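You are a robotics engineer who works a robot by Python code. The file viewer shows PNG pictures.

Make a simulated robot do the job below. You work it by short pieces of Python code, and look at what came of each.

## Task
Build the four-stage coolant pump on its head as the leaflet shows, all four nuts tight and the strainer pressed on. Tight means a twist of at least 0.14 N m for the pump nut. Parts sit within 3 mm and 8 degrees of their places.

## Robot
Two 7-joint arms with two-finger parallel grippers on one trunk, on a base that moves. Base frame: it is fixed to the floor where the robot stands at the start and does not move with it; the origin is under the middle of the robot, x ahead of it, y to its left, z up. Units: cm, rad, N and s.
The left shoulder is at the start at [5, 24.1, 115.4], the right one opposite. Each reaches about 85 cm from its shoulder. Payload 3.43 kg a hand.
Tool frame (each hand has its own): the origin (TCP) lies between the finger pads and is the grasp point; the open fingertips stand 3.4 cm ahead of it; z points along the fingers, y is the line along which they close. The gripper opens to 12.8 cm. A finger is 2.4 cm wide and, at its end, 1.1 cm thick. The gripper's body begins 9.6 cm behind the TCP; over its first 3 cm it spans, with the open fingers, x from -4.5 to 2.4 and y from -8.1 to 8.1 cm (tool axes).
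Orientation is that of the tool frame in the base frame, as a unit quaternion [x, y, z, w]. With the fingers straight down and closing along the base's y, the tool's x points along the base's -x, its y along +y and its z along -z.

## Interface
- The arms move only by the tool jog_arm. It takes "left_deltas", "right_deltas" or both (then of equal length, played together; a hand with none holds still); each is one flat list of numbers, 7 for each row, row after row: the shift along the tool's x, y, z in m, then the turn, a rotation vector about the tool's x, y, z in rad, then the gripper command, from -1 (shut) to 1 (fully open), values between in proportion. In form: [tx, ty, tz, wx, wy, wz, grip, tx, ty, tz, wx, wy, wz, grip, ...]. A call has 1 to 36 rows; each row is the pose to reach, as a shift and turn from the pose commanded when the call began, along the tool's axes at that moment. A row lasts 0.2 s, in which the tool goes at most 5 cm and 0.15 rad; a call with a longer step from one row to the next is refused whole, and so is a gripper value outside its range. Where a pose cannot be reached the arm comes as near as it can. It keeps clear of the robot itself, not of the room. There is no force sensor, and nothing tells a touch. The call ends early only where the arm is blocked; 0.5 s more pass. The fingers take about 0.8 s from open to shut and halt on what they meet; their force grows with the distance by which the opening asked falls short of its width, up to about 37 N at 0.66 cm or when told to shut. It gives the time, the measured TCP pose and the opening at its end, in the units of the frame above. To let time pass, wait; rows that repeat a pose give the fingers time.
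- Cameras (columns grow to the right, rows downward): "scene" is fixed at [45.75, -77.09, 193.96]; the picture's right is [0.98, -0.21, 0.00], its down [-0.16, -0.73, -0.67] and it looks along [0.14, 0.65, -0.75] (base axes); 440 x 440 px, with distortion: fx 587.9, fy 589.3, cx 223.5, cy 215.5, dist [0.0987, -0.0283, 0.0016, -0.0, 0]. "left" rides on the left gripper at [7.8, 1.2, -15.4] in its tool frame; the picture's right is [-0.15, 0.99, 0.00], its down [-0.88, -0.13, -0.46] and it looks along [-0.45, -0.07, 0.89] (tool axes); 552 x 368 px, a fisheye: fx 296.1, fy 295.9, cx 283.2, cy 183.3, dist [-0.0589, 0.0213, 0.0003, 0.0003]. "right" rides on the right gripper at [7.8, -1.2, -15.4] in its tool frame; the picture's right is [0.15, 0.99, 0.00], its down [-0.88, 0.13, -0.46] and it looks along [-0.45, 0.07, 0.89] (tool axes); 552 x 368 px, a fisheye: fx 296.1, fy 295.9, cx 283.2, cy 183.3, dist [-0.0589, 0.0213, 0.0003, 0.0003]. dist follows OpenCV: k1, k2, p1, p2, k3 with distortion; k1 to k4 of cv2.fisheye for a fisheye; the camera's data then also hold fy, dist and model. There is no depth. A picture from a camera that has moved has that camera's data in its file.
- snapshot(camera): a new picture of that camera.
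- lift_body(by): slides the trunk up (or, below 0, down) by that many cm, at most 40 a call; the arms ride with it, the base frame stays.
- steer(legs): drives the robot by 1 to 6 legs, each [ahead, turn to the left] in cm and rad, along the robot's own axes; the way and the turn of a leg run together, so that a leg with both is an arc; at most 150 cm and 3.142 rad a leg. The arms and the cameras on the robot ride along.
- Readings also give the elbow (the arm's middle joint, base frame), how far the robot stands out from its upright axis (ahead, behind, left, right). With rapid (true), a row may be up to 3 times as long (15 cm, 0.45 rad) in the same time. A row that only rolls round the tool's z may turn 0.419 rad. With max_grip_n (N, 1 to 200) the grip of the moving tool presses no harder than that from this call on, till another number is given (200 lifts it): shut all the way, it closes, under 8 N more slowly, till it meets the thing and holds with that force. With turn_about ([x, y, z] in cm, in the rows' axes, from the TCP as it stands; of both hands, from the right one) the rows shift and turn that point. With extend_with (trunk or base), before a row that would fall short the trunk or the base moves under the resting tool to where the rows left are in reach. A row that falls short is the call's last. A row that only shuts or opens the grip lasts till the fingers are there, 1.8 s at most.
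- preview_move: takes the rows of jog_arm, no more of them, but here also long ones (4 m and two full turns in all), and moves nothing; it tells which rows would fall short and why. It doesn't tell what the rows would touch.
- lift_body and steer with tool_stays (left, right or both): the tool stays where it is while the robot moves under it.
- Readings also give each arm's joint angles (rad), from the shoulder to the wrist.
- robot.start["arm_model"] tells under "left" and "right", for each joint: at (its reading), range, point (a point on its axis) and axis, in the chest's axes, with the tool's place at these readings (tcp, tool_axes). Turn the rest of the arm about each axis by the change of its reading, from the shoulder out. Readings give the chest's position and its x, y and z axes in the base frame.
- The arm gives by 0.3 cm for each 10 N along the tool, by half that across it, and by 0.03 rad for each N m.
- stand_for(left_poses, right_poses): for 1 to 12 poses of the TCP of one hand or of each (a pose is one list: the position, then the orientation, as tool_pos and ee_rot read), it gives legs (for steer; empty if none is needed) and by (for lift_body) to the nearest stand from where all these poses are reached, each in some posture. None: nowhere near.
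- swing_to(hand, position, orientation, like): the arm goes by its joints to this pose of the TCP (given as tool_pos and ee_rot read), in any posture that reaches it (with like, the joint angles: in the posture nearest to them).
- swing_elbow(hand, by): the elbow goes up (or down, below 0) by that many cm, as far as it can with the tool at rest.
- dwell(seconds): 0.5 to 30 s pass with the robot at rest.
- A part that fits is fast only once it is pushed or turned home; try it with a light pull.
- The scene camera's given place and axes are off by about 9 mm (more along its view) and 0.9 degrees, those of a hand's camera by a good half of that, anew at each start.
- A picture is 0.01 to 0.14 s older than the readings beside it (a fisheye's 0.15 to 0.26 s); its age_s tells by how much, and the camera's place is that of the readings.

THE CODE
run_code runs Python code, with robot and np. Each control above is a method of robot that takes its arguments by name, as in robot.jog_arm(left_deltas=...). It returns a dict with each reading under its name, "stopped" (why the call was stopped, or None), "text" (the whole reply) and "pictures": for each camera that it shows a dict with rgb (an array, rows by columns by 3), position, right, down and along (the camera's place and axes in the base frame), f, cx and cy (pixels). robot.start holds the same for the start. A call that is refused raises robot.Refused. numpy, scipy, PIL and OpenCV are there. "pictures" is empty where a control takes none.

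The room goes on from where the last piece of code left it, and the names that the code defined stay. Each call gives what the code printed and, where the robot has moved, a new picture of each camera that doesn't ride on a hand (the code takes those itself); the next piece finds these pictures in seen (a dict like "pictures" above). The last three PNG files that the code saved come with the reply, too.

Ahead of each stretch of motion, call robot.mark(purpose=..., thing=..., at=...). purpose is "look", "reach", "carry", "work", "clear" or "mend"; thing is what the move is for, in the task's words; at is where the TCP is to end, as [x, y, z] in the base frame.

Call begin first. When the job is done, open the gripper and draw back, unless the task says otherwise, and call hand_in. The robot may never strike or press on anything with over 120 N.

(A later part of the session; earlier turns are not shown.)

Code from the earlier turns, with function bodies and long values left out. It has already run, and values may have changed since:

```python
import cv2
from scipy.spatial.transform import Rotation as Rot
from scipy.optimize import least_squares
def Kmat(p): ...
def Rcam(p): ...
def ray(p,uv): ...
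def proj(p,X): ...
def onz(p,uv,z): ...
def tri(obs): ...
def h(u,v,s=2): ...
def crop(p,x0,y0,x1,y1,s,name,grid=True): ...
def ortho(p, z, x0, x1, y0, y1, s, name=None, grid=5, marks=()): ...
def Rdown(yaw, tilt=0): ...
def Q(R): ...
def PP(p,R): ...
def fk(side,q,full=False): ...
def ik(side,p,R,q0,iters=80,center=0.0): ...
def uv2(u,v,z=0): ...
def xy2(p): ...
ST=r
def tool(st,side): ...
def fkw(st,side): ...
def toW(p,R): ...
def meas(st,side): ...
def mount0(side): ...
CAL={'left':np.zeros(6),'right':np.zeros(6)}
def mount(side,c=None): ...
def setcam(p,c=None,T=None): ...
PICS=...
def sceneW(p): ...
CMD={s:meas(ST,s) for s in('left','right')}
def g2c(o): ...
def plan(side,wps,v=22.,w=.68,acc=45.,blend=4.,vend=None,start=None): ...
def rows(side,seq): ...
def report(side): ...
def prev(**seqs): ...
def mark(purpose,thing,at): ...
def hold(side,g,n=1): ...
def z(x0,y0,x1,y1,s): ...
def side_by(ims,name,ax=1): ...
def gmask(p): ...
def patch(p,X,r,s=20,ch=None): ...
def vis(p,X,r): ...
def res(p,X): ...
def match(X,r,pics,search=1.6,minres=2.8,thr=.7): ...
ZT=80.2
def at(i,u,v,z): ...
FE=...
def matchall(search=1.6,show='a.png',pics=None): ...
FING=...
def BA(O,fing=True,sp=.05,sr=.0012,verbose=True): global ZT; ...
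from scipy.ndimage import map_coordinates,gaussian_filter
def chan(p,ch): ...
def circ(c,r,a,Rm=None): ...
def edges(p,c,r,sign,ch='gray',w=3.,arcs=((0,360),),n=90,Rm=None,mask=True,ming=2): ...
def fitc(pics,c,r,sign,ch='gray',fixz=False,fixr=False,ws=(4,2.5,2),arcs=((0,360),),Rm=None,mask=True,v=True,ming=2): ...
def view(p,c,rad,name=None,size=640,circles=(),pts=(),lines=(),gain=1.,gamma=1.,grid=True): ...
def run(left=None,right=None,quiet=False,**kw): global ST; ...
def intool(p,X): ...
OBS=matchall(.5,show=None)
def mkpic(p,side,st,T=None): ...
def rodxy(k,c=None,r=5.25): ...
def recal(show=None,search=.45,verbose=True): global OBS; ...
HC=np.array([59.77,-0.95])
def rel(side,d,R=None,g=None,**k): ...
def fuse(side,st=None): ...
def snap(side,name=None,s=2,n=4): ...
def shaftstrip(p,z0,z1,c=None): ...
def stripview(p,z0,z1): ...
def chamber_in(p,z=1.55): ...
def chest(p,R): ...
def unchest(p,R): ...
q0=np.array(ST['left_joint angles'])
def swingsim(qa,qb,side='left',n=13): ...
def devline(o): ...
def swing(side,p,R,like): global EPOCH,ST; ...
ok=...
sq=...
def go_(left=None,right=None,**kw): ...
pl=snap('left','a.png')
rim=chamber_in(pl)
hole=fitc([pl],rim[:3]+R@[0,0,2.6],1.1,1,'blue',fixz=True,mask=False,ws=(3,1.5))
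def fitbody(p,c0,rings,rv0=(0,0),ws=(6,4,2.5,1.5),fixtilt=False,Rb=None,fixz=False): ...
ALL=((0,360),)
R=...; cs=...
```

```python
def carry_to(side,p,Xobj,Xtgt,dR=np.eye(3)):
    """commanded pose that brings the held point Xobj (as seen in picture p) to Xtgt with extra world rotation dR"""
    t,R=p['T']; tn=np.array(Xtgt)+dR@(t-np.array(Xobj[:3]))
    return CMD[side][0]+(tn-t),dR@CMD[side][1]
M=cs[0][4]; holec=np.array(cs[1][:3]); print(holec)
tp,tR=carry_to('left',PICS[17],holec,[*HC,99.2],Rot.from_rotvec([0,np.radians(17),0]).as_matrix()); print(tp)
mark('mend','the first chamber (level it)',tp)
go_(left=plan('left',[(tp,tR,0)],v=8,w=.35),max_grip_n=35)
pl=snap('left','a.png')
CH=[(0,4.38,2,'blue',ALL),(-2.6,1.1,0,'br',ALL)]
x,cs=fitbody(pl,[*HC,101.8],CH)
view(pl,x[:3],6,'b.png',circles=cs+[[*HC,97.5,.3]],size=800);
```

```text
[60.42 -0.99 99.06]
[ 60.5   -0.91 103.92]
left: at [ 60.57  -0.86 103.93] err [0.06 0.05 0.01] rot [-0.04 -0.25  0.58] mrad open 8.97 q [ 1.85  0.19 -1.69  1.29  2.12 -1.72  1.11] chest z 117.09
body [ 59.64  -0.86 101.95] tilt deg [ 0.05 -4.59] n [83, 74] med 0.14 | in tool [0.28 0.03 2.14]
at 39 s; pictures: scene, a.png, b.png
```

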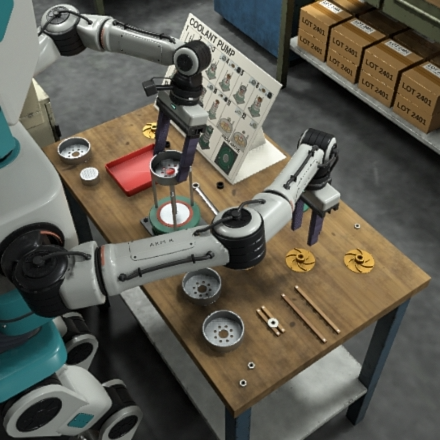

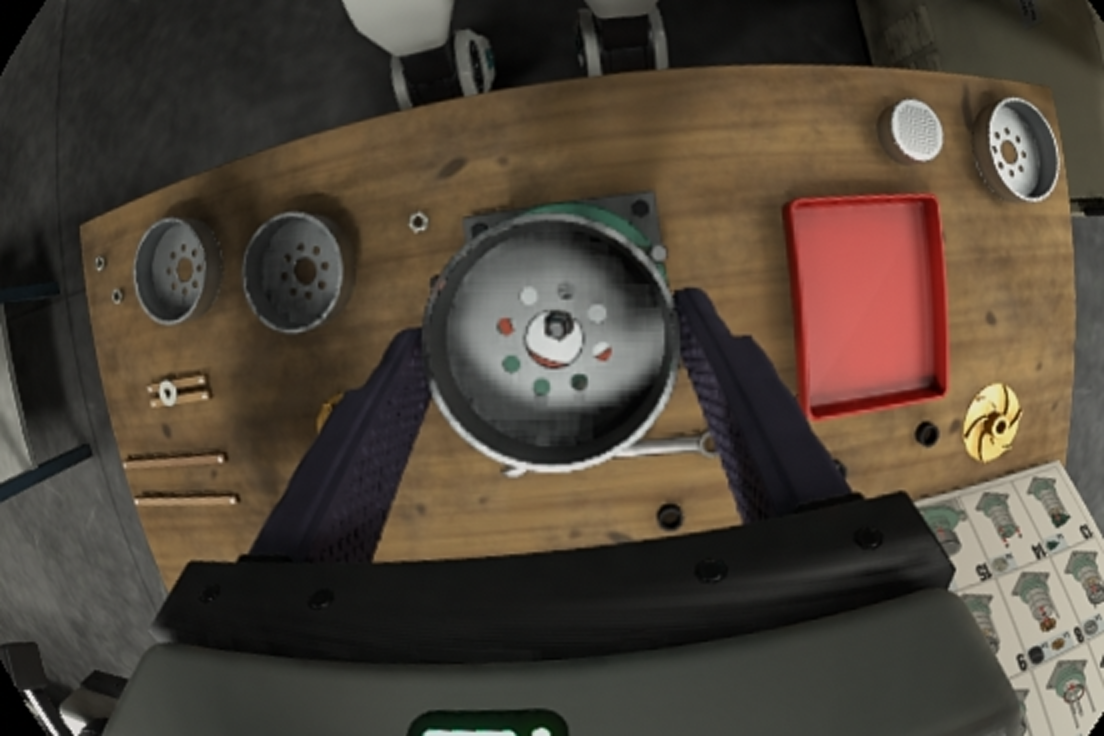

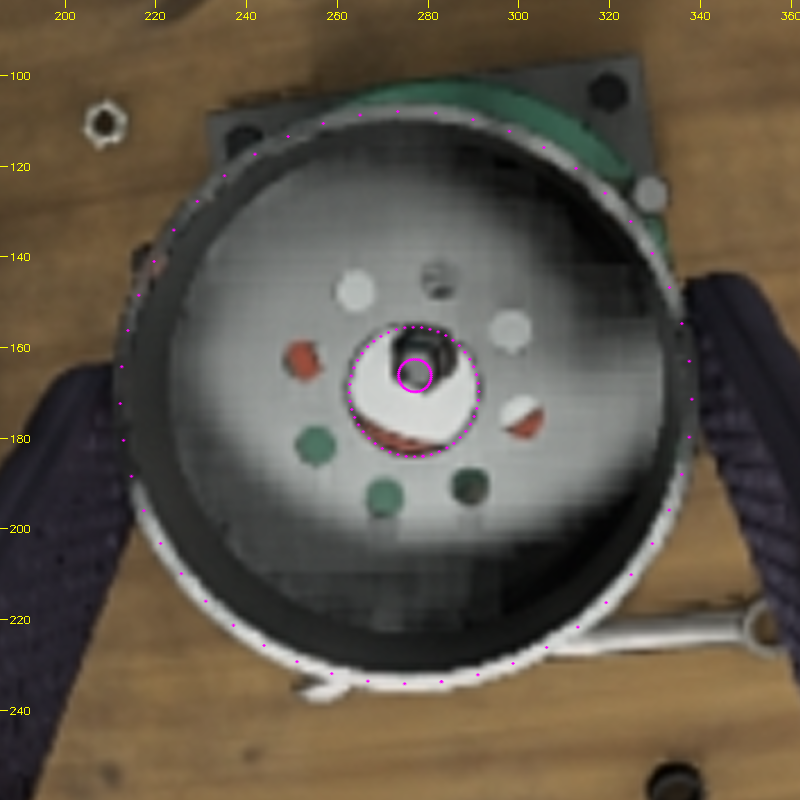

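```python
def holes_fit(p,x,rh=None,dz=-2.6,ph0=None):
    M=Rot.from_rotvec([x[3],x[4],0]).as_matrix(); c=x[:3]+M[:,2]*dz; r=1.87 if rh is None else rh
    a=np.radians(np.arange(0,360,1.)); uv=proj(p,circ(c,r,a,M)); I=p['rgb'].astype(float)
    v=np.array([map_coordinates(I[...,k],[uv[:,1],uv[:,0]],order=1) for k in range(3)]).T
    from scipy.ndimage import median_filter
    d=np.abs(v-np.percentile(np.stack([np.roll(v,k,0) for k in range(-22,23)]),50,axis=0)).sum(1)
    ph=np.angle((d*np.exp(8j*a)).sum())/8 if ph0 is None else ph0; out=[]
    for k in range(8):
        h_=fitc([p],circ(c,r,np.array([ph+k*np.pi/4]),M)[0],.33,0,'gray',fixz=True,ws=(2,1.5),Rm=M,mask=False,v=False,ming=1); out.append(proj(p,h_[:3])[0])
    return np.array(out),ph
x16,_=fitbody(PICS[16],PICS[16]['T'][0]+PICS[16]['T'][1]@[0,0,1.6],CH,fixtilt=True)
u16,ph=holes_fit(PICS[16],x16); W16=onz(PICS[16],u16,x16[2]-2.6); print(np.linalg.norm(W16-W16.mean(0),axis=1),W16.mean(0))
u18,ph=holes_fit(pl,x); print(u18)
rh=np.median(np.linalg.norm(W16-W16.mean(0),axis=1))
e=edges(pl,x[:3],4.38,2,'blue',2,Rm=cs[0][4],mask=False)
def f(y):
    M=Rot.from_rotvec([y[3],y[4],0]).as_matrix()
    return np.r_[((proj(pl,circ(y[:3],4.38,e[:,0],M))-e[:,1:3])*e[:,3:]).sum(1),2*(proj(pl,circ(y[:3]-2.6*M[:,2],rh,y[5]+np.arange(8)*np.pi/4,M))-u18).ravel()]
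s=least_squares(f,np.r_[x,ph],loss='cauchy',f_scale=.3); print(s.x[:3],np.degrees(s.x[3:]),np.median(abs(s.fun)))
```

```text
body [ 60.77   9.49 102.48] tilt deg [0. 0.] n [90, 90] med 0.19 | in tool [-0.1   0.02  1.71]
[1.92 1.92 1.92 1.93 1.93 1.94 1.92 1.94] [60.8   9.47 99.88]
[[289.26 190.55]
 [300.73 175.23]
 [298.18 156.08]
 [282.4  145.08]
 [264.05 147.54]
 [251.98 162.83]
 [255.15 181.67]
 [270.28 193.29]]
[ 59.67  -0.85 101.97] [-0.54 -2.81 22.5 ] 0.14375415711103623
at 39 s; pictures: none, as the robot has not moved
```

```python
xb=s.x; M=Rot.from_rotvec([xb[3],xb[4],0]).as_matrix(); holec=xb[:3]-2.6*M[:,2]
tp,tR=carry_to('left',pl,holec,[59.72,-0.88,98.7],Rot.from_rotvec([0,np.radians(3),0]).as_matrix())
mark('carry','the first chamber',tp-[0,0,13.3])
go_(left=plan('left',[(tp,tR,None,6),(tp-[0,0,12],None,None,10)],blend=.3))
pl=snap('left','a.png')
x,cs=fitbody(pl,[*HC,89.3],CH)
ho=fitc([pl],[*HC,84.92],6.4,-1,'green',fixz=True,fixr=True,arcs=((130,230),(-40,40)),mask=False)
view(pl,x[:3],7,'b.png',circles=cs+[ho],size=800);
```

```text
left: at [60.69 -0.95 91.12] err [ 0.02 -0.03 -0.09] rot [-0.8  -4.63 -1.57] mrad open 8.97 q [ 1.64  0.17 -1.8   1.27  2.   -1.55  1.04] chest z 117.11
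body [59.74 -0.89 89.28] tilt deg [-0.82  0.96] n [86, 77] med 0.15 | in tool [0.26 0.04 2.08]
circle [59.788, -0.831, 84.92, 6.4] n [44] med 0.4
at 41 s; pictures: scene, a.png, b.png
```

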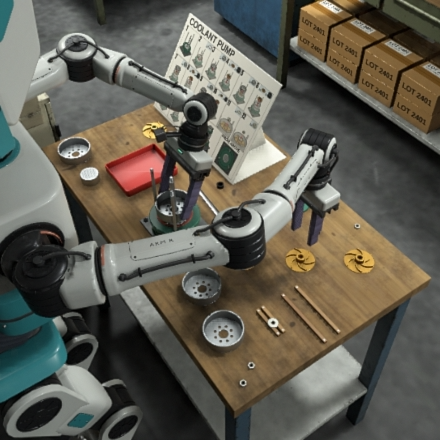

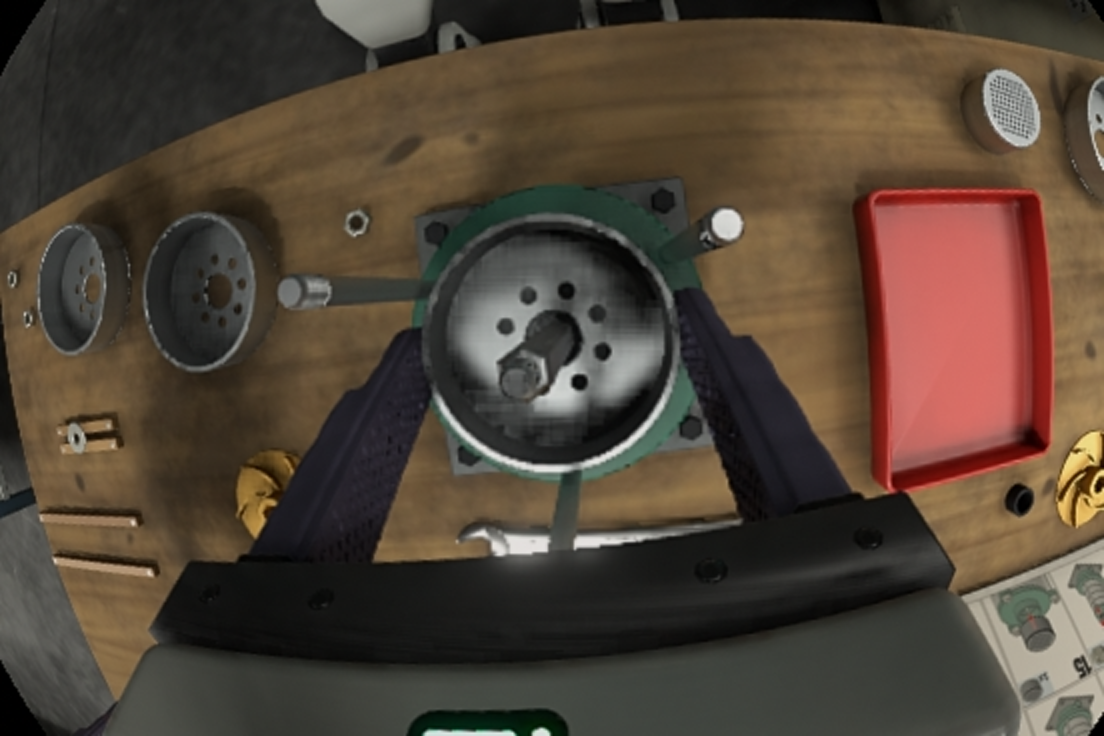

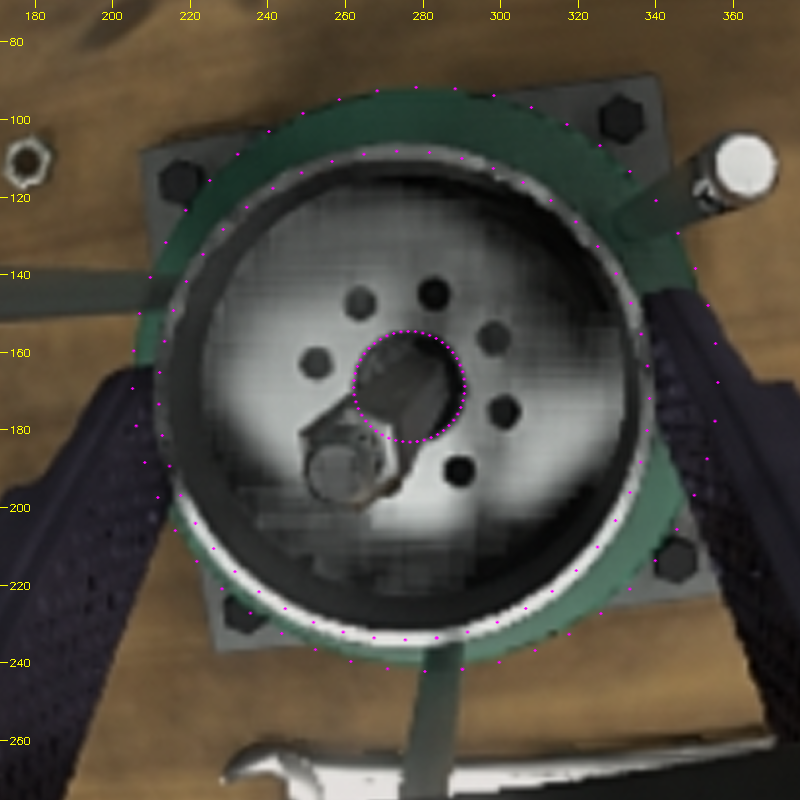

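```python
recal(verbose=False)
ho=fitc([pl],[*HC,84.92],6.3,-1,'green',fixz=True,arcs=((125,235),(-45,-10),(10,60)),mask=False)
x,cs=fitbody(pl,[*HC,89.3],CH)
tip=fitc([pl],onz(pl,(259.5,191),97.5),.3,0,'gray',fixz=True,ws=(2,1.5),mask=False,ming=1)
r1=fitc([pl],onz(pl,(363,112),98.05),.27,-1,'gray',fixz=True,ws=(2,1.5),mask=False,ming=1)
r2=fitc([pl],onz(pl,h(291,292),98.05),.27,0,'gray',fixz=True,ws=(2,1.5),mask=False,ming=1)
def hexpts(c,af,ph): return circ(c,af/np.sqrt(3),ph+np.arange(7)*np.pi/3)
side_by([view(pl,[*tip[:2],96.5],1.1,lines=[hexpts([*tip[:2],96.2],1.1,0)],circles=[tip],gain=1.6),view(pl,[*tip[:2],96.5],1.1,gain=1.6)],'a.png')
print(FE['c3'],ZT)
```

```text
circle [59.72, -0.918, 84.92, 6.377] n [50] med 0.22
body [59.72 -0.94 89.4 ] tilt deg [-0.84  0.92] n [86, 76] med 0.15 | in tool [0.27 0.04 2.04]
circle [59.771, -0.875, 97.5, 0.342] n [68] med 0.29
circle [57.173, 3.647, 98.05, 0.305] n [90] med 0.09
circle [57.087, -5.526, 98.05, 0.303] n [90] med 0.1
(array([63.68, 35.82, 80.43]), 2.5) 80.11953157143131
at 41 s; pictures: a.png
```

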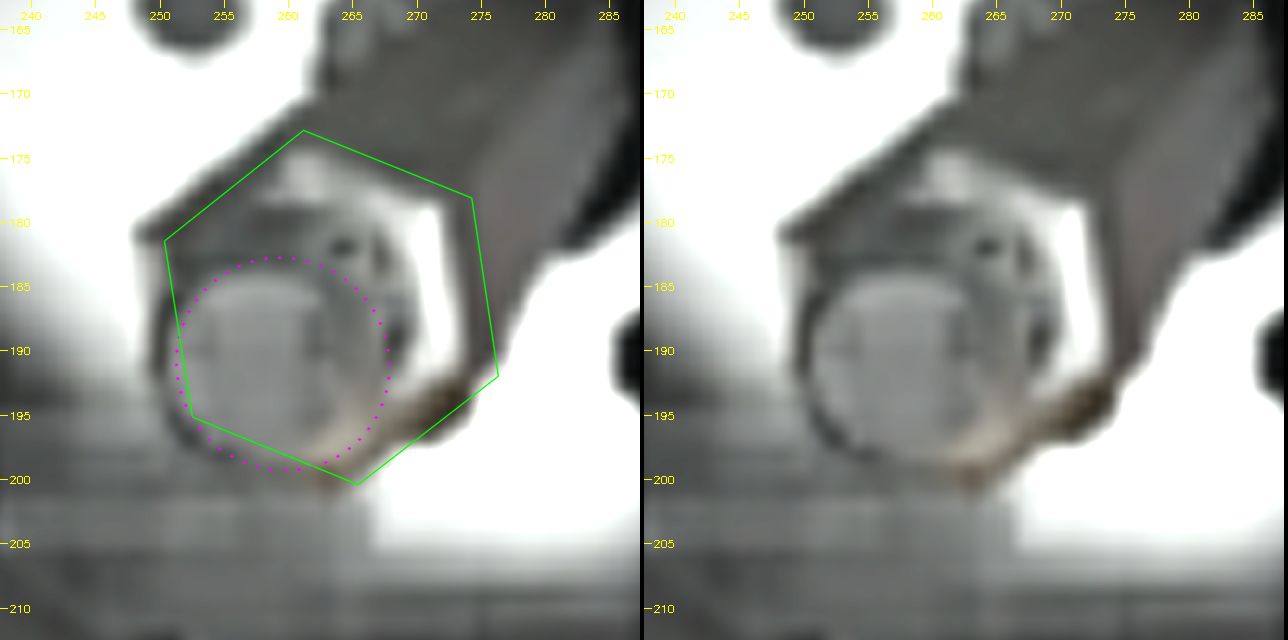

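```python
HC=np.array([59.76,-0.94])
go_(left=rel('left',(0.02,0,-1.5),v=4))
pl=snap('left'); x,cs=fitbody(pl,[*HC,87.9],CH)
mark('clear','the first chamber',(*HC,104))
go_(left=hold('left',10.0))
pl=snap('left'); x,cs=fitbody(pl,[*HC,87.9],CH)
ho=fitc([pl],[*HC,84.92],6.38,-1,'green',fixz=True,arcs=((125,235),(-45,-10),(10,60)),mask=False)
view(pl,x[:3],7,'b.png',circles=cs+[ho],size=800);
```

```text
left: at [60.69 -0.94 89.88] err [ 0.   -0.02  0.17] rot [-1.25 -2.89 -1.73] mrad open 8.97 q [ 1.61  0.17 -1.81  1.26  1.99 -1.54  1.04] chest z 117.11
body [59.74 -0.93 87.98] tilt deg [1.92 0.57] n [87, 62] med 0.19 | in tool [0.28 0.   2.02]
left: at [60.7  -0.96 89.75] err [ 0.01 -0.04  0.04] rot [ 0.45 -3.01 -1.69] mrad open 9.96 q [ 1.61  0.17 -1.81  1.26  1.99 -1.54  1.04] chest z 117.11
body [59.77 -0.87 88.01] tilt deg [-2.03  1.73] n [90, 60] med 0.19 | in tool [0.29 0.07 1.94]
circle [59.763, -0.905, 84.92, 6.435] n [50] med 0.12
at 42 s; pictures: scene, b.png
```

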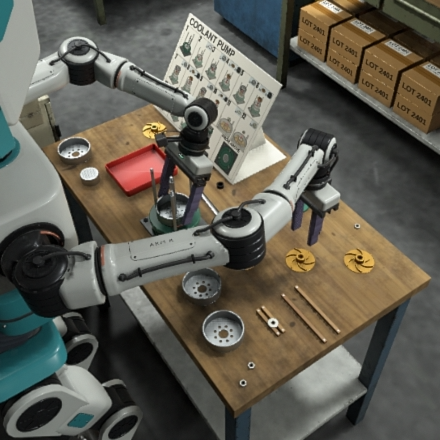

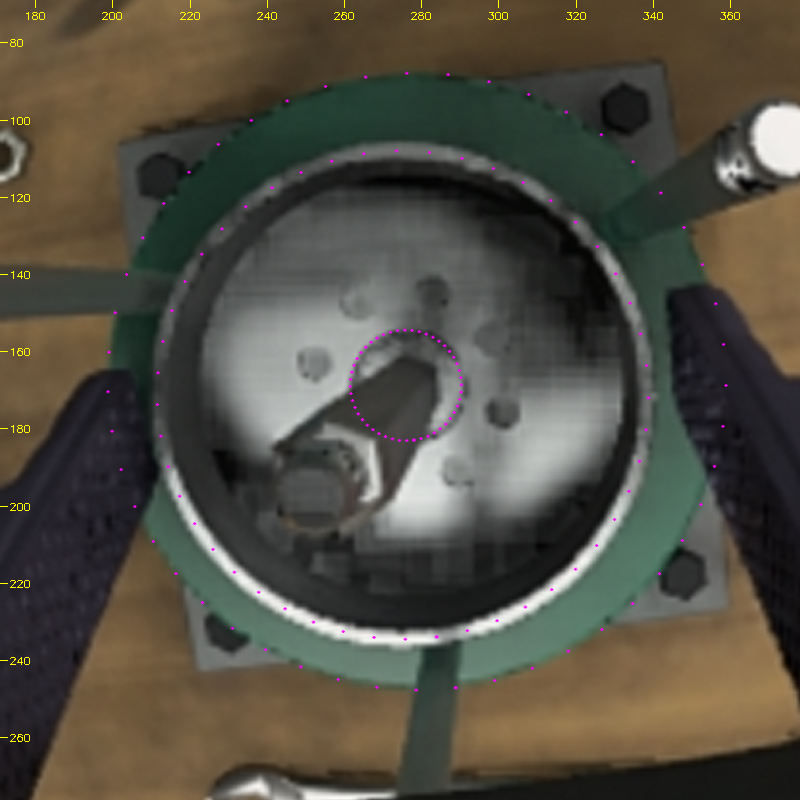

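```python
c=CMD['left'][0]; sp=FE['sp3'][0]; print(sp)
sq=plan('left',[((c[0],c[1],102.2),None,None,16),((c[0]+1,c[1],105),None,None),((72,2.5,104),Rdown(0,0),6.5),((sp[0],sp[1],96),Rdown(0),4.5),((sp[0],sp[1],87.5),None,4.)],blend=3)
mark('reach','the first sleeve',(sp[0],sp[1],84))
go_(left=sq,max_grip_n=200)
pl=snap('left','a.png')
view(pl,sp,2.2,'b.png',gain=2,gamma=.7);
```

```text
[77.79  3.97 80.56]
left: at [77.97  4.09 87.57] err [0.18 0.12 0.07] rot [-2.19 -0.7  -1.44] mrad open 3.99 q [ 1.53  0.05 -1.81  0.71  1.73 -1.38  0.65] chest z 118.17
at 48 s; pictures: scene, a.png, b.png
```

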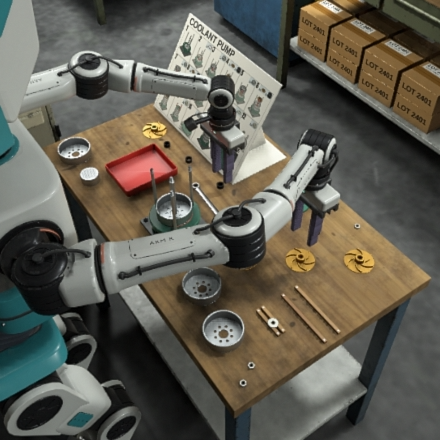

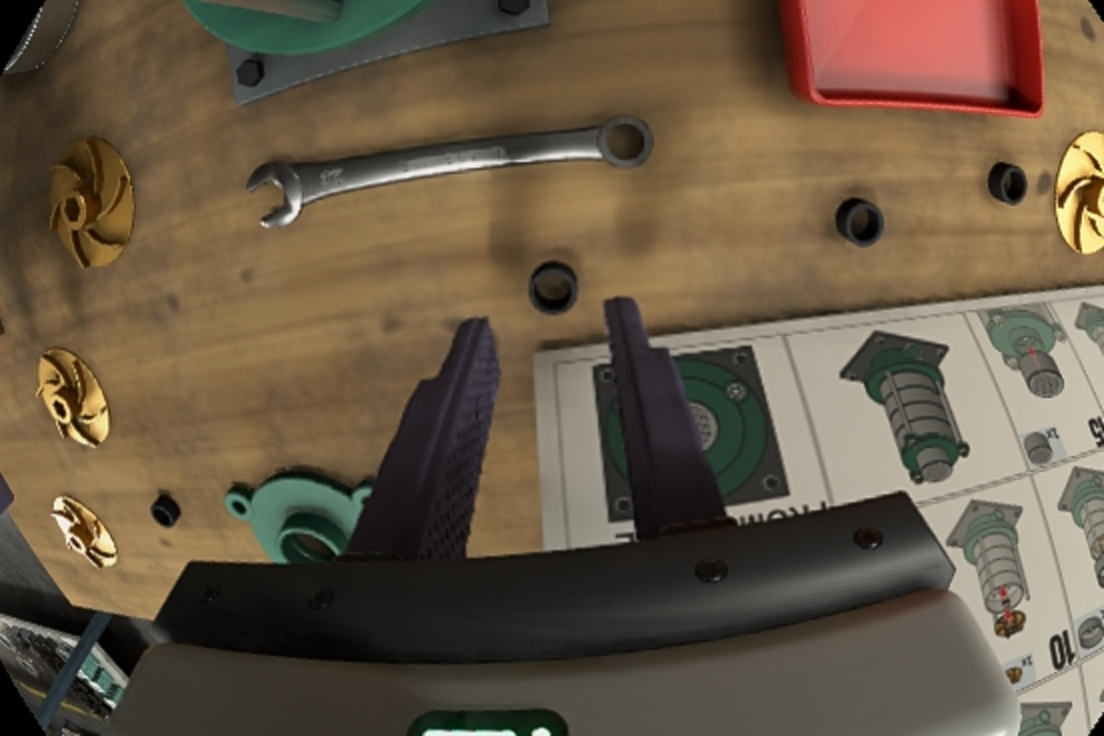

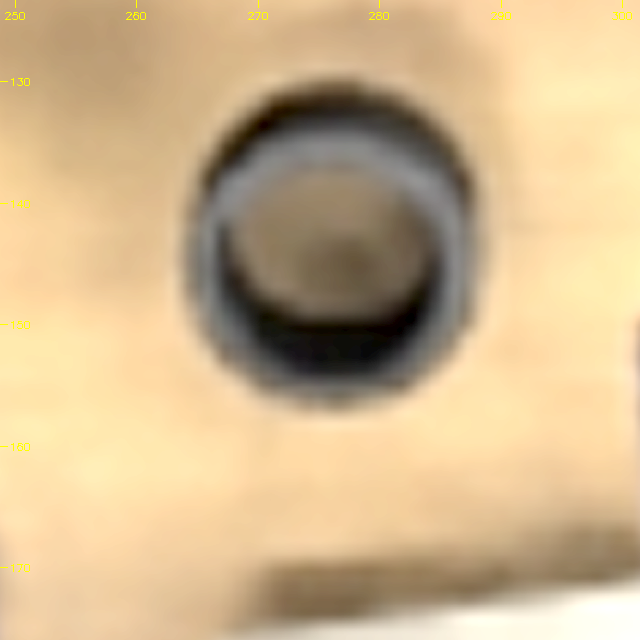

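```python
recal(verbose=False)
def fitgen(p,x0,model,free,ws=(3,2,1.5),ming=1.2,v=True):
    """model(x)-> list of (centre,r,sign,ch,arcs[,Rm]); p may be a list of pictures"""
    ps=p if isinstance(p,list) else [p]; x=np.array(x0,float)
    for w in ws:
        E=[[edges(q,m[0],m[1],m[2],m[3],w,m[4],Rm=m[5] if len(m)>5 else None,mask=False,ming=ming) for m in model(x,q)] for q in ps]
        def f(y):
            xx=x.copy(); xx[free]=y
            return np.concatenate([((proj(q,circ(m[0],m[1],e[:,0],m[5] if len(m)>5 else None))-e[:,1:3])*e[:,3:]).sum(1) for q,Eq in zip(ps,E) for m,e in zip(model(xx,q),Eq) if len(e)])
        s=least_squares(f,x[free],loss='cauchy',f_scale=.3); x[free]=s.x
    if v: print('fit',np.round(x,3).tolist(),'n',[len(e) for e in E[-1]],'med %.2f'%np.median(abs(s.fun)))
    return x
def camaz(p,c): d=p['position']-np.array(c[:3]); return np.degrees(np.arctan2(d[1],d[0]))
def m_sp(x,p):
    c=x[:3]; top=c+[0,0,x[3]]; a=camaz(p,c); near=((a-75,a+75),); far=((a+105,a+255),)
    return [(c,x[4],1,'R',near),(top,x[4],1,'R',far),(top,x[5],-1,'R',near),(c,x[5],-1,'R',far)]
xs=fitgen(pl,[sp[0],sp[1],ZT,1.2,.88,.68],m_sp,[0,1,3,4,5])
xs2=fitgen([pl,PICS[4]],xs,m_sp,[0,1,2,3,4,5])
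view(pl,sp,2.2,'b.png',gain=2,gamma=.7,circles=[[*m[0],m[1]] for m in m_sp(xs,pl)]); print(pl['T'][0],ZT)
```

```text
fit [77.503, 3.974, 80.113, 1.78, 0.924, 0.48] n [16, 15, 7, 25] med 0.18
fit [77.386, 4.153, 79.953, 1.756, 1.018, 0.703] n [38, 4, 0, 28] med 0.14
[77.96  4.03 87.46] 80.11258120120122
at 48 s; pictures: b.png
```

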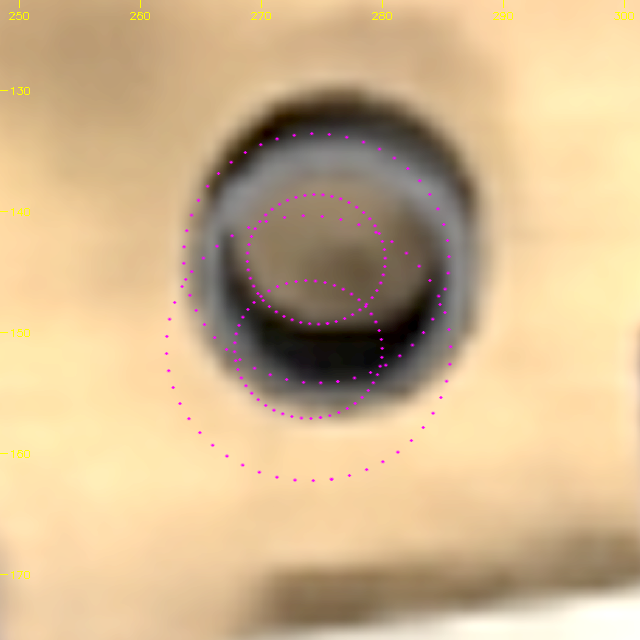

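```python
def darkblob(p,X,r=1.6,z=None):
    X=np.array(X,float); X[2]=X[2] if z is None else z
    im,uv=patch(p,X,r); g=im[...,0].astype(float); m=(g<.55*np.median(g)).astype(np.uint8)
    cn=max(cv2.findContours(m,cv2.RETR_EXTERNAL,cv2.CHAIN_APPROX_NONE)[0],key=lambda c:cv2.contourArea(cv2.convexHull(c))); M=cv2.moments(cv2.convexHull(cn))
    n=(im.shape[0]-1)/2; return X-np.array([M['m01']/M['m00']-n,M['m10']/M['m00']-n,0])/20
b=darkblob(pl,sp,z=ZT+.6); print(b)
xs=fitgen(pl,[b[0],b[1],ZT,1.2,.9,.7],m_sp,[0,1,3,4,5],ws=(2,1.5))
xs2=fitgen([pl,PICS[4]],xs,m_sp,[0,1,2,3,4,5],ws=(2,1.5))
view(pl,b,2.2,'b.png',gain=2,gamma=.7,circles=[[*m[0],m[1]] for m in m_sp(xs,pl)]);
for n in('sp1','sp2','sp3','sp4'): FE.pop(n,None)
```

```text
[77.28  4.17 80.71]
fit [77.323, 4.167, 80.113, 0.949, 1.002, 0.7] n [38, 38, 11, 38] med 0.10
fit [77.395, 4.153, 79.947, 0.892, 1.017, 0.698] n [38, 38, 18, 27] med 0.13
at 48 s; pictures: b.png
```

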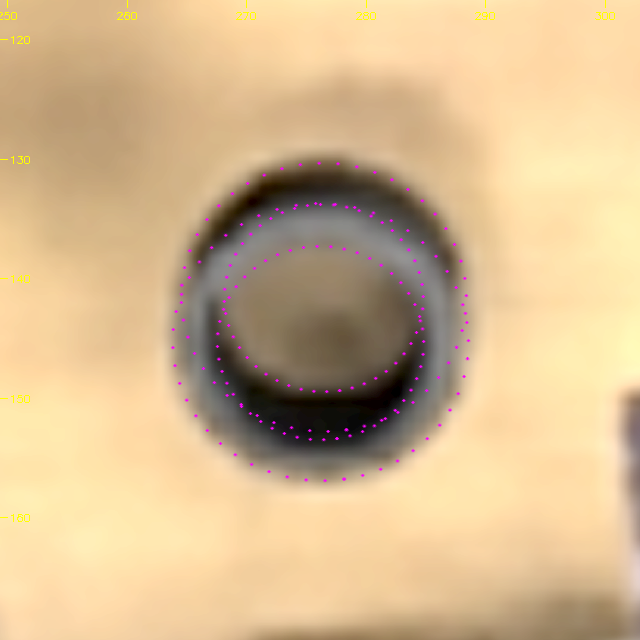

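```python
def tcp_to(side,p,X): return CMD[side][0]+(np.array(X,float)-p['T'][0])
tg=tcp_to('left',pl,[xs[0],xs[1],ZT+.45+3.38])
mark('reach','the first sleeve',tg)
go_(left=plan('left',[(tg+[0,0,1.8],None,3.4),(tg,None,3.2,8)],blend=1)+[(tg,CMD['left'][1],0)],max_grip_n=18)
pl=snap('left'); b=pl['T'][0]-[0,0,3.83]
view(pl,b+[0,0,.6],2.2,'b.png',gain=2,gamma=.7,circles=[[*b,.93],[*(b+[0,0,1.2]),.93],[*(b+[0,0,1.2]),.72],[*b,.72]]);
```

```text
left: at [77.22  4.03 84.  ] err [ 0.06 -0.08  0.02] rot [-1.55  1.19 -1.4 ] mrad open 1.87 q [ 1.47  0.05 -1.82  0.71  1.7  -1.33  0.66] chest z 118.25
at 50 s; pictures: scene, b.png
```

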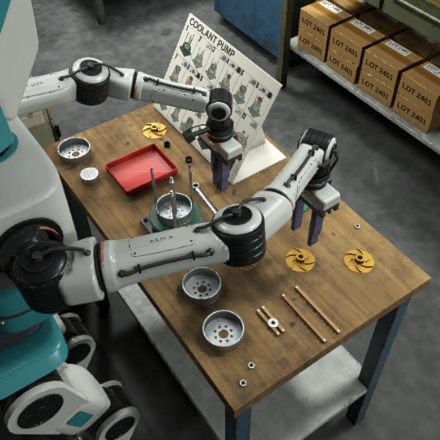

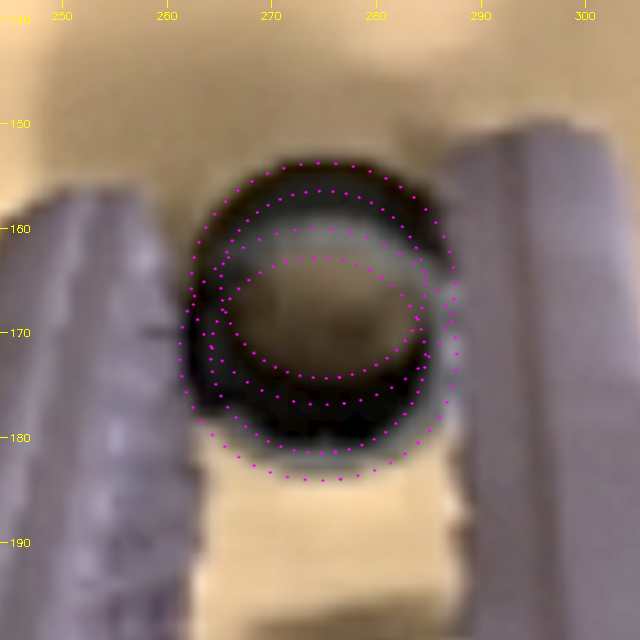

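```python
c=CMD['left'][0]; off=fuse('left')[2]; print(off)
tg=np.array([*HC,98.1+3.83])-off
mark('carry','the first sleeve',tg)
go_(left=plan('left',[(c+[0,0,6],None,None),((70,1.5,103.8),None,None),(tg+[0,0,1.7],None,None),(tg,None,None,6)],blend=3))
pl=snap('left','a.png')
ROD=np.array([[*(HC+5.295*np.array([np.cos(a),np.sin(a)])),98.05] for a in np.radians([-.5,119.5,239.5])]); TIP=np.array([*HC,97.5])
def tipfit(p,X,r=.3,ws=(2.5,1.5)):
    x=fitc([p],X,r,0,'gray',fixz=True,fixr=True,ws=ws,mask=False,ming=1,v=False); return proj(p,x[:3])[0],x
ims=[]
for i in(9,10,16,17,18,19,20,21,len(PICS)-1):
    q=PICS[i]; row=[]
    for X in(*ROD,TIP):
        try: uv,x=tipfit(q,X); row.append(view(q,X,.8,size=170,circles=[x],grid=False,gain=1.3))
        except Exception as e: row.append(np.zeros((170,170,3),np.uint8))
    ims.append(side_by(row,None,0))
side_by(ims,'b.png');
```

```text
[ 0.04 -0.01  0.02]
left: at [ 59.74  -0.87 101.93] err [0.02 0.07 0.02] rot [-0.79  1.89 -1.69] mrad open 1.87 q [ 1.86  0.3  -1.7   1.67  1.85 -1.51  1.34] chest z 118.3
at 52 s; pictures: scene, a.png, b.png
```

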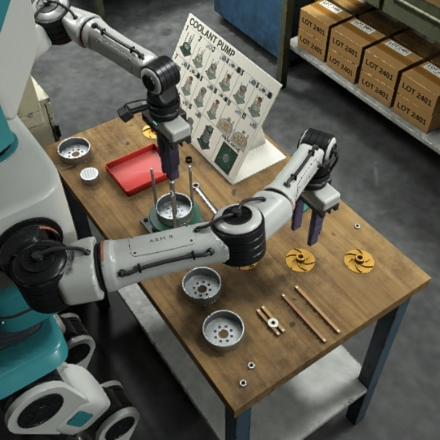

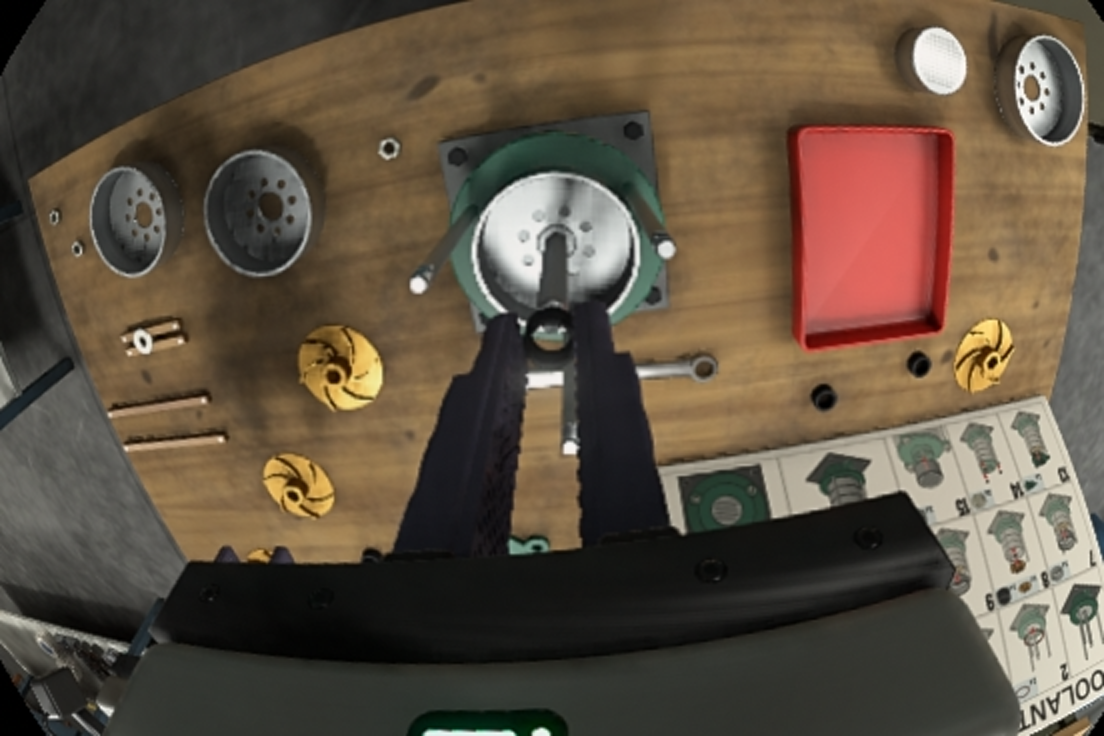

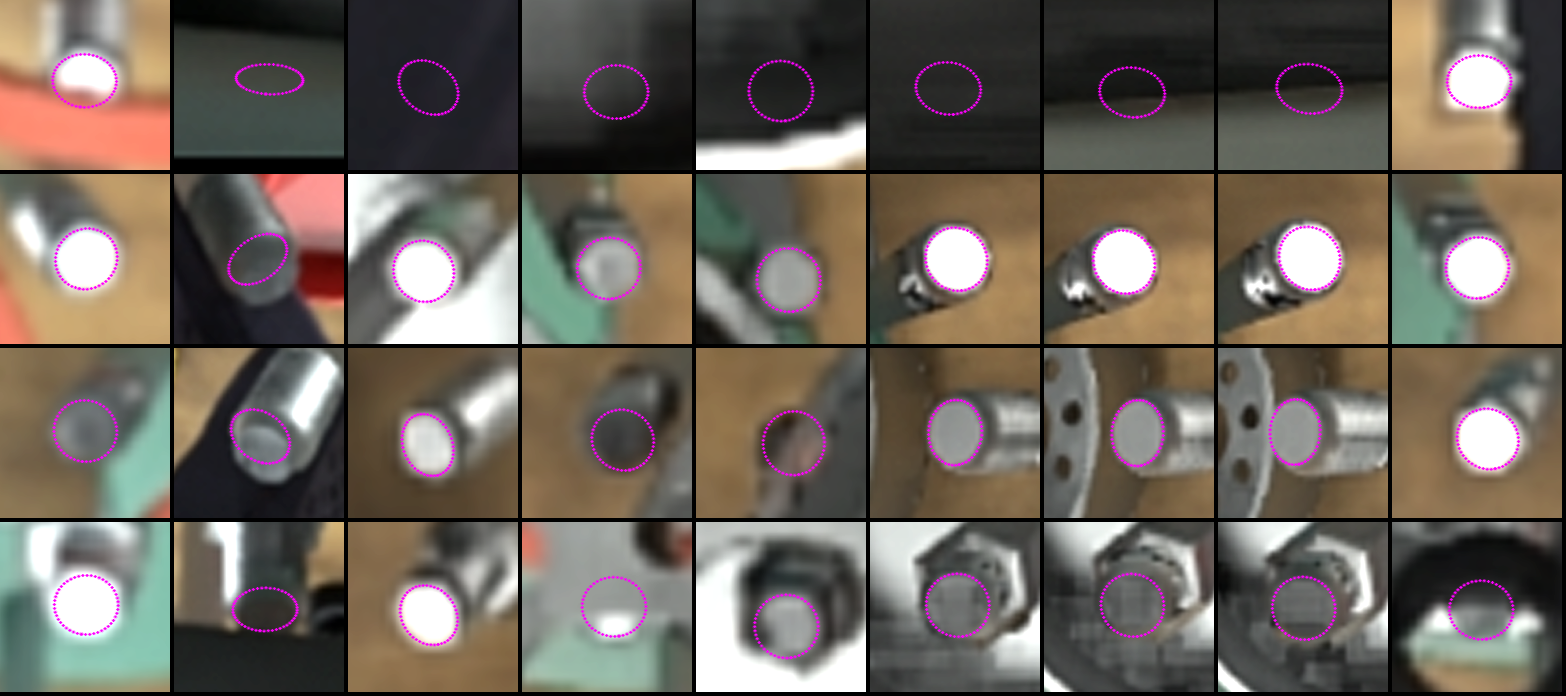

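```python
MAN={'R0':[],'R1':[],'R2':[],'TP':[]}; last=len(PICS)-1
for n,X,ids in(('R0',ROD[0],(9,last)),('R1',ROD[1],(9,16,17,18,19,20,21,last)),('R2',ROD[2],(16,19,20,21,last)),('TP',TIP,(9,16,18,19))):
    for i in ids: MAN[n].append((i,tipfit(PICS[i],X)[0],1))
MAN['R0']+=[(0,np.array(h(499,505)),1),(2,np.array(h(186,390)),1)]
MFE={'R0':(ROD[0],.3),'R1':(ROD[1],.3),'R2':(ROD[2],.3),'TP':(TIP,.3)}
ims=[]
for n,uv in(('R1',h(838,507)),('R2',h(331,449))):
    u_,x=tipfit(PICS[10],onz(PICS[10],uv,98.1)); ims.append(view(PICS[10],x[:3],.8,size=300,circles=[x],gain=1.5)); MAN[n].append((10,u_,1))
side_by(ims,'a.png')
def recal(show=None,search=.45,verbose=False,pics=None):
    global OBS
    for n in MFE: FE.pop(n,None)
    OBS=matchall(search,show=show,pics=pics); FE.update(MFE); OBS.update(MAN); x=BA(OBS,verbose=verbose)
    for n in MFE: MFE[n]=FE[n]
    return x
recal(verbose=True)
ROD=np.array([FE[n][0] for n in('R0','R1','R2')]); TIP=FE['TP'][0]; print(np.round(ROD,3).tolist(),ROD.mean(0),np.round(TIP,3).tolist(),np.linalg.norm(ROD-np.roll(ROD,1,0),axis=1))
for n in MAN: print(n,[(i,np.round(proj(PICS[i],FE[n][0])[0]-uv,1).tolist()) for i,uv,_ in MAN[n]])
pl=PICS[last]; print(pl['T'][0]); b=pl['T'][0]+pl['T'][1]@[0,0,3.83]; print(b)
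view(pl,b+[0,0,.6],2.2,'b.png',gain=2,gamma=.7,circles=[[*b,.95],[*(b+[0,0,1.2]),.95],[*(b+[0,0,1.2]),.72],[*b,.72]]);
```

```text
cal [ 0.73  0.76 -0.82 -0.94  3.17  5.08  0.51 -0.23 -0.11  1.86  4.63 -3.43]
sd  [0.04 0.03 0.06 0.73 1.1  0.78 0.04 0.03 0.06 0.77 1.1  0.82]
ZT,fing [80.11  3.34  1.17  0.12] [0.06 0.05 0.02 0.03] med res 0.09623811888499034 fing [-0.07 -0.45 -0.39 -0.66 -0.89 -0.04 -0.36 -0.51  0.21 -0.32 -0.52  0.4  -0.29  0.78]
0 [ 0.01  0.03 -0.07  0.35  0.16  0.08] | 1 [ 0.07  0.06  0.01  1.76 -1.76  0.83] | 2 [-0.04  0.03 -0.    0.75  0.93  0.18] | 3 [-0.03  0.06  0.04  1.69  0.01 -0.27] | 4 [-0.08 -0.04 -0.01 -0.47  1.06 -1.3 ] | 5 [-0.05  0.03 -0.02  0.19  0.76  0.44] | 6 [-0.06  0.05 -0.02  0.49  0.14  1.04] | 7 [-0.04 -0.04 -0.04 -0.14 -0.19 -0.37] | 8 [-0.03 -0.03 -0.04 -0.19 -0.04 -0.51] | 9 [ 0.02 -0.07 -0.04 -2.86  2.2  -1.21] | 10 [-0.02 -0.07 -0.06  0.4  -0.52 -0.15] | 11 [-0.   -0.01  0.18 -0.91 -0.09  0.02] | 12 [ 0.   -0.02  0.01  0.17 -0.17  0.69] | 13 [0.02 0.05 0.01 0.02 0.03 0.23] | 14 [ 0.07 -0.03  0.01 -0.53 -0.39  0.31] | 15 [ 0.02 -0.02 -0.03  0.08 -0.15 -0.15] | 16 [-0.02  0.02 -0.04  0.48  0.11 -0.4 ] | 17 [-0.    0.04 -0.09  1.43  1.11  0.53] | 18 [ 0.22 -0.04 -0.05  0.35 -4.57 -0.37] | 19 [-0.03 -0.04  0.13 -1.06  0.55  0.4 ] | 20 [-0.06 -0.01  0.25 -2.42  0.53  1.05] | 21 [-0.02 -0.01 -0.13  0.51  0.4   0.01] | 22 [ 0.05  0.02 -0.09  0.46 -0.16 -0.79] | 23 [ 0.05  0.01 -0.01  0.07 -0.11  0.27] | 24 [-0.02 -0.01  0.11  0.14 -0.68  0.46] | 
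[[65.119, -0.987, 97.976], [57.162, 3.631, 98.324], [57.067, -5.376, 98.344]] [59.78 -0.91 98.21] [59.727, -0.916, 97.656] [9.18 9.21 9.01]
R0 [(9, [-0.1, 0.2]), (24, [0.0, -0.2]), (0, [0.1, -0.3]), (2, [-0.2, 0.3])]
R1 [(9, [0.1, 0.5]), (16, [-0.1, 0.1]), (17, [-0.0, 0.1]), (18, [-0.4, -2.0]), (19, [0.3, 0.0]), (20, [0.2, -0.1]), (21, [-0.2, 0.0]), (24, [-0.0, 0.0]), (10, [-0.1, -0.2])]
R2 [(16, [0.1, -0.0]), (19, [-0.1, -0.2]), (20, [-2.1, 0.1]), (21, [0.3, 0.1]), (24, [-0.0, -0.0]), (10, [-0.0, 0.0])]
TP [(9, [0.2, 0.1]), (16, [0.1, -0.2]), (18, [-0.0, -2.1]), (19, [-0.2, 0.2])]
[ 59.73  -0.91 102.04]
[59.73 -0.92 98.21]
at 52 s; pictures: a.png, b.png
```

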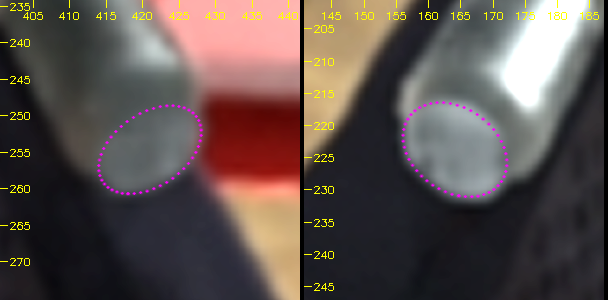

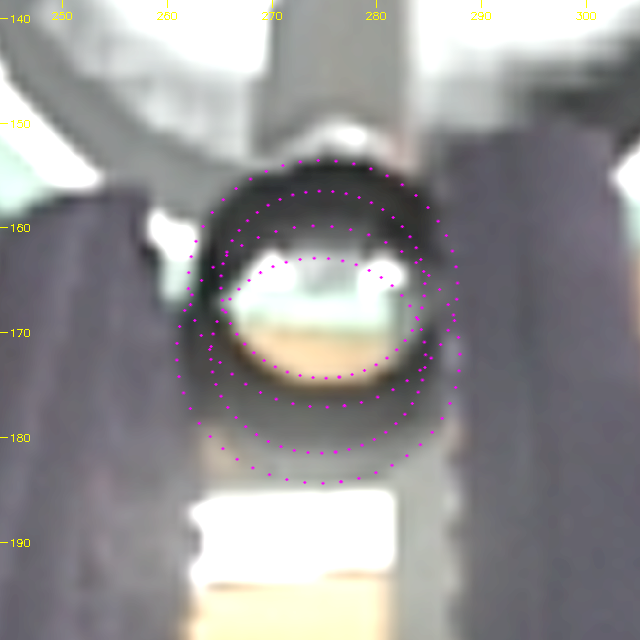

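```python
def BA(O,sp=.06,sr=.0015,verbose=True):
    global ZT
    names=list(O); ids=sorted({o[0] for n in names for o in O[n]}|{f[0] for f in FING})
    d0=np.concatenate([np.r_[PICS[i]['T'][0]-PICS[i]['T0'][0],Rot.from_matrix(PICS[i]['T'][1]@PICS[i]['T0'][1].T).as_rotvec()] for i in ids])
    x=np.r_[CAL['left'],CAL['right'],ZT,3.4,1.2,.1,d0*0,np.concatenate([FE[n][0] for n in names])]
    k0=16+6*len(ids); by={i:[(j,o[1]) for j,n in enumerate(names) for o in O[n] if o[0]==i] for i in ids}
    kn=[j for j,n in enumerate(names) if n[0]=='k']; hi=[names.index(n) for n in('R0','R1','R2','TP')]; z0=np.array([FE[n][0][2] for n in names])
    def cam(i,c,d):
        p=PICS[i]; T=(p['T0'][0]+d[:3],Rot.from_rotvec(d[3:]).as_matrix()@p['T0'][1]); return dict(setcam(p,c,T),T=T)
    def ci(i): return np.arange(6)+(0 if PICS[i]['side']=='left' else 6)
    def prior(x):
        X=x[k0:].reshape(-1,3); r=X[hi[:3]]; d=np.linalg.norm(r-np.roll(r,1,0),axis=1); rf=[]
        for i,sx,sy,uv in FING:
            C=cam(i,x[ci(i)],np.zeros(6)); T=C['T']; rf.append((proj(C,T[0]+T[1]@np.array([x[14]*sx,sy*(PICS[i]['open']/2+x[15]),x[13]]))[0]-uv)/.7)
        return np.concatenate(rf+[x[:12]/np.tile([.6,.6,.6,.007,.007,.007],2),[(x[13]-3.4)/.06,(x[14]-1.2)/.06,x[15]/.08],(X[kn,2]-x[12])/.01,(X[:,2]-z0)/1.5,(r[:,2]-r[:,2].mean())/.005,(d-d.mean())/.005,(X[hi[3],:2]-r[:,:2].mean(0))/.005])
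    pidx=np.r_[0:16,k0:len(x)]; ps=np.tile([sp]*3+[sr]*3,len(ids))
    for it in range(14):
        H=np.zeros((len(x),)*2); g=np.zeros(len(x)); RES={}; X=x[k0:].reshape(-1,3); sc=[2,1.5,1,.7][it] if it<4 else .5
        for a,i in enumerate(ids):
            if not by[i]: continue
            js=np.array([b[0] for b in by[i]]); uv=np.array([b[1] for b in by[i]]); ix=np.r_[ci(i),16+6*a+np.arange(6)]; y=x[ix]
            C=cam(i,y[:6],y[6:]); u0=proj(C,X[js]); e=u0-uv; RES[i]=dict(zip([names[j] for j in js],np.linalg.norm(e,axis=1)))
            J=np.zeros((len(js),2,len(x)))
            for k in range(12): y2=y.copy(); y2[k]+=1e-5; J[:,:,ix[k]]=(proj(cam(i,y2[:6],y2[6:]),X[js])-u0)/1e-5
            for k in range(3): J[np.arange(len(js)),:,k0+3*js+k]=(proj(C,X[js]+np.eye(3)[k]*1e-5)-u0)/1e-5
            w=np.repeat(1/(1+(e**2).sum(1)/sc**2)/.3**2,2); J=J.reshape(-1,len(x)); H+=(J.T*w)@J; g+=(J.T*w)@e.ravel()
        r0=prior(x); J=np.zeros((len(r0),len(x)))
        for k in pidx: x2=x.copy(); x2[k]+=1e-5; J[:,k]=(prior(x2)-r0)/1e-5
        H+=J.T@J; g+=J.T@r0; ii=np.arange(16,k0); H[ii,ii]+=1/ps**2; g[ii]+=x[ii]/ps**2
        x=x-np.linalg.solve(H,g)
    CAL['left']=x[:6].copy();CAL['right']=x[6:12].copy();ZT=x[12]
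    for i,p in enumerate(PICS):
        p.update(cam(i,x[ci(i)],x[16+6*ids.index(i):][:6]) if i in ids else setcam(p)); p.pop('gm',None)
    for j,n in enumerate(names): FE[n]=(x[k0+3*j:k0+3*j+3].copy(),FE[n][1])
    if verbose:
        sd=np.sqrt(np.diag(np.linalg.inv(H))); m=np.tile([1,1,1,1000,1000,1000],2); print('cal',x[:12]*m);print('sd ',sd[:12]*m);print('ZT,fing',x[12:16])
        for a,i in enumerate(ids): print(i,x[16+6*a:22+6*a]*m[:6],len(RES.get(i,{})),{n:round(float(v),1) for n,v in RES.get(i,{}).items() if v>.7})
    return x
recal(verbose=True,show='a.png')
ROD=np.array([FE[n][0] for n in('R0','R1','R2')]); TIP=FE['TP'][0]; print(np.round(ROD,3).tolist(),ROD.mean(0),np.round(TIP,3).tolist(),np.linalg.norm(ROD-np.roll(ROD,1,0),axis=1))
pl=PICS[last]; b=pl['T'][0]+pl['T'][1]@[0,0,3.83]; print(b)
```

```text
cal [ 0.75  0.76 -0.85 -0.94  2.67  4.87  0.54 -0.23 -0.12  2.18  3.85 -3.47]
sd  [0.05 0.03 0.07 0.83 1.23 0.89 0.05 0.03 0.07 0.89 1.28 0.94]
ZT,fing [80.12  3.35  1.17  0.13]
0 [-0.    0.01 -0.05  0.61  0.17 -0.1 ] 9 {'k2': 1.3}
1 [ 0.06  0.07  0.01  1.97 -1.74  0.91] 13 {}
2 [-0.05  0.01 -0.01  0.92  0.85 -0.22] 11 {'k3': 1.1, 'b1': 1.3, 'R0': 1.5}
3 [-0.04  0.06  0.05  1.94  0.23 -0.1 ] 24 {}
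4 [-0.08 -0.05 -0.01 -0.72  1.18 -1.37] 4 {}
5 [-0.04  0.03 -0.01  0.18  0.7   0.45] 6 {'k3': 2.0}
6 [-0.06  0.05 -0.03  0.51  0.14  1.11] 9 {'k1': 0.8}
7 [-0.05 -0.04 -0.05 -0.16 -0.23 -0.51] 7 {}
8 [-0.04 -0.02 -0.05 -0.23 -0.04 -0.65] 7 {}
9 [ 0.03 -0.05 -0.03 -3.05  2.51 -1.21] 19 {'k3': 1.0, 'k6': 1.6}
10 [-0.02 -0.07 -0.06  0.77 -0.93  0.04] 9 {}
11 [ 0.   -0.01  0.19 -0.85 -0.11  0.06] 7 {'k2': 0.9}
12 [ 0.01 -0.02 -0.01 -0.2  -0.25  0.55] 7 {'k2': 1.5}
13 [ 0.03  0.05  0.01 -0.01  0.03  0.37] 2 {}
14 [ 0.08 -0.03  0.02 -0.84 -0.54  0.38] 8 {}
15 [ 0.03 -0.03 -0.03  0.1  -0.22 -0.17] 2 {}
16 [-0.02  0.03 -0.04  0.41  0.14 -0.33] 16 {'k2': 0.7}
17 [ 0.    0.04 -0.1   1.46  1.11  0.62] 15 {}
18 [ 0.22 -0.01 -0.05 -0.09 -4.71 -0.61] 15 {'b1': 1.6, 'R1': 2.2, 'TP': 2.2}
19 [-0.03 -0.03  0.11 -1.29  0.76  0.54] 10 {}
20 [-0.06 -0.01  0.26 -2.22  0.4   1.07] 9 {'R2': 1.4}
21 [-0.02 -0.01 -0.16  0.32  0.61  0.08] 9 {}
22 [ 0.04  0.   -0.09  0.65 -0.02 -0.16] 6 {'k3': 0.9, 'i2': 0.8}
23 [ 0.04  0.03 -0.02  0.2  -0.23  0.1 ] 2 {}
24 [-0.02 -0.01  0.12  0.25 -0.83  0.59] 18 {}
[[64.921, -0.962, 98.328], [57.148, 3.627, 98.329], [57.061, -5.399, 98.33]] [59.71 -0.91 98.33] [59.71, -0.911, 97.705] [9.03 9.03 9.03]
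[59.73 -0.92 98.22]
at 52 s; pictures: none, as the robot has not moved
```

```python
BA.__defaults__=(.07,.003,True)
HC=TIP[:2].copy()
mark('carry','the first sleeve',(*HC,89.1))
go_(left=rel('left',(-0.02,0.01,-3.4),v=3.5))
pl=snap('left'); b=pl['T'][0]+pl['T'][1]@[0,0,3.83]
def spv(p,zb=3.83,**k):
    b=p['T'][0]+p['T'][1]@[0,0,zb]; return view(p,b+[0,0,.6],2.4,gain=2,gamma=.7,circles=[[*b,.95],[*(b+[0,0,1.2]),.95]],**k)
spv(pl,name='a.png');
```

```text
left: at [59.75 -0.94 98.47] err [ 0.05 -0.02 -0.04] rot [-0.81  2.08  0.88] mrad open 1.92 q [ 1.81  0.3  -1.73  1.69  1.79 -1.46  1.36] chest z 118.3
at 54 s; pictures: scene, a.png
```

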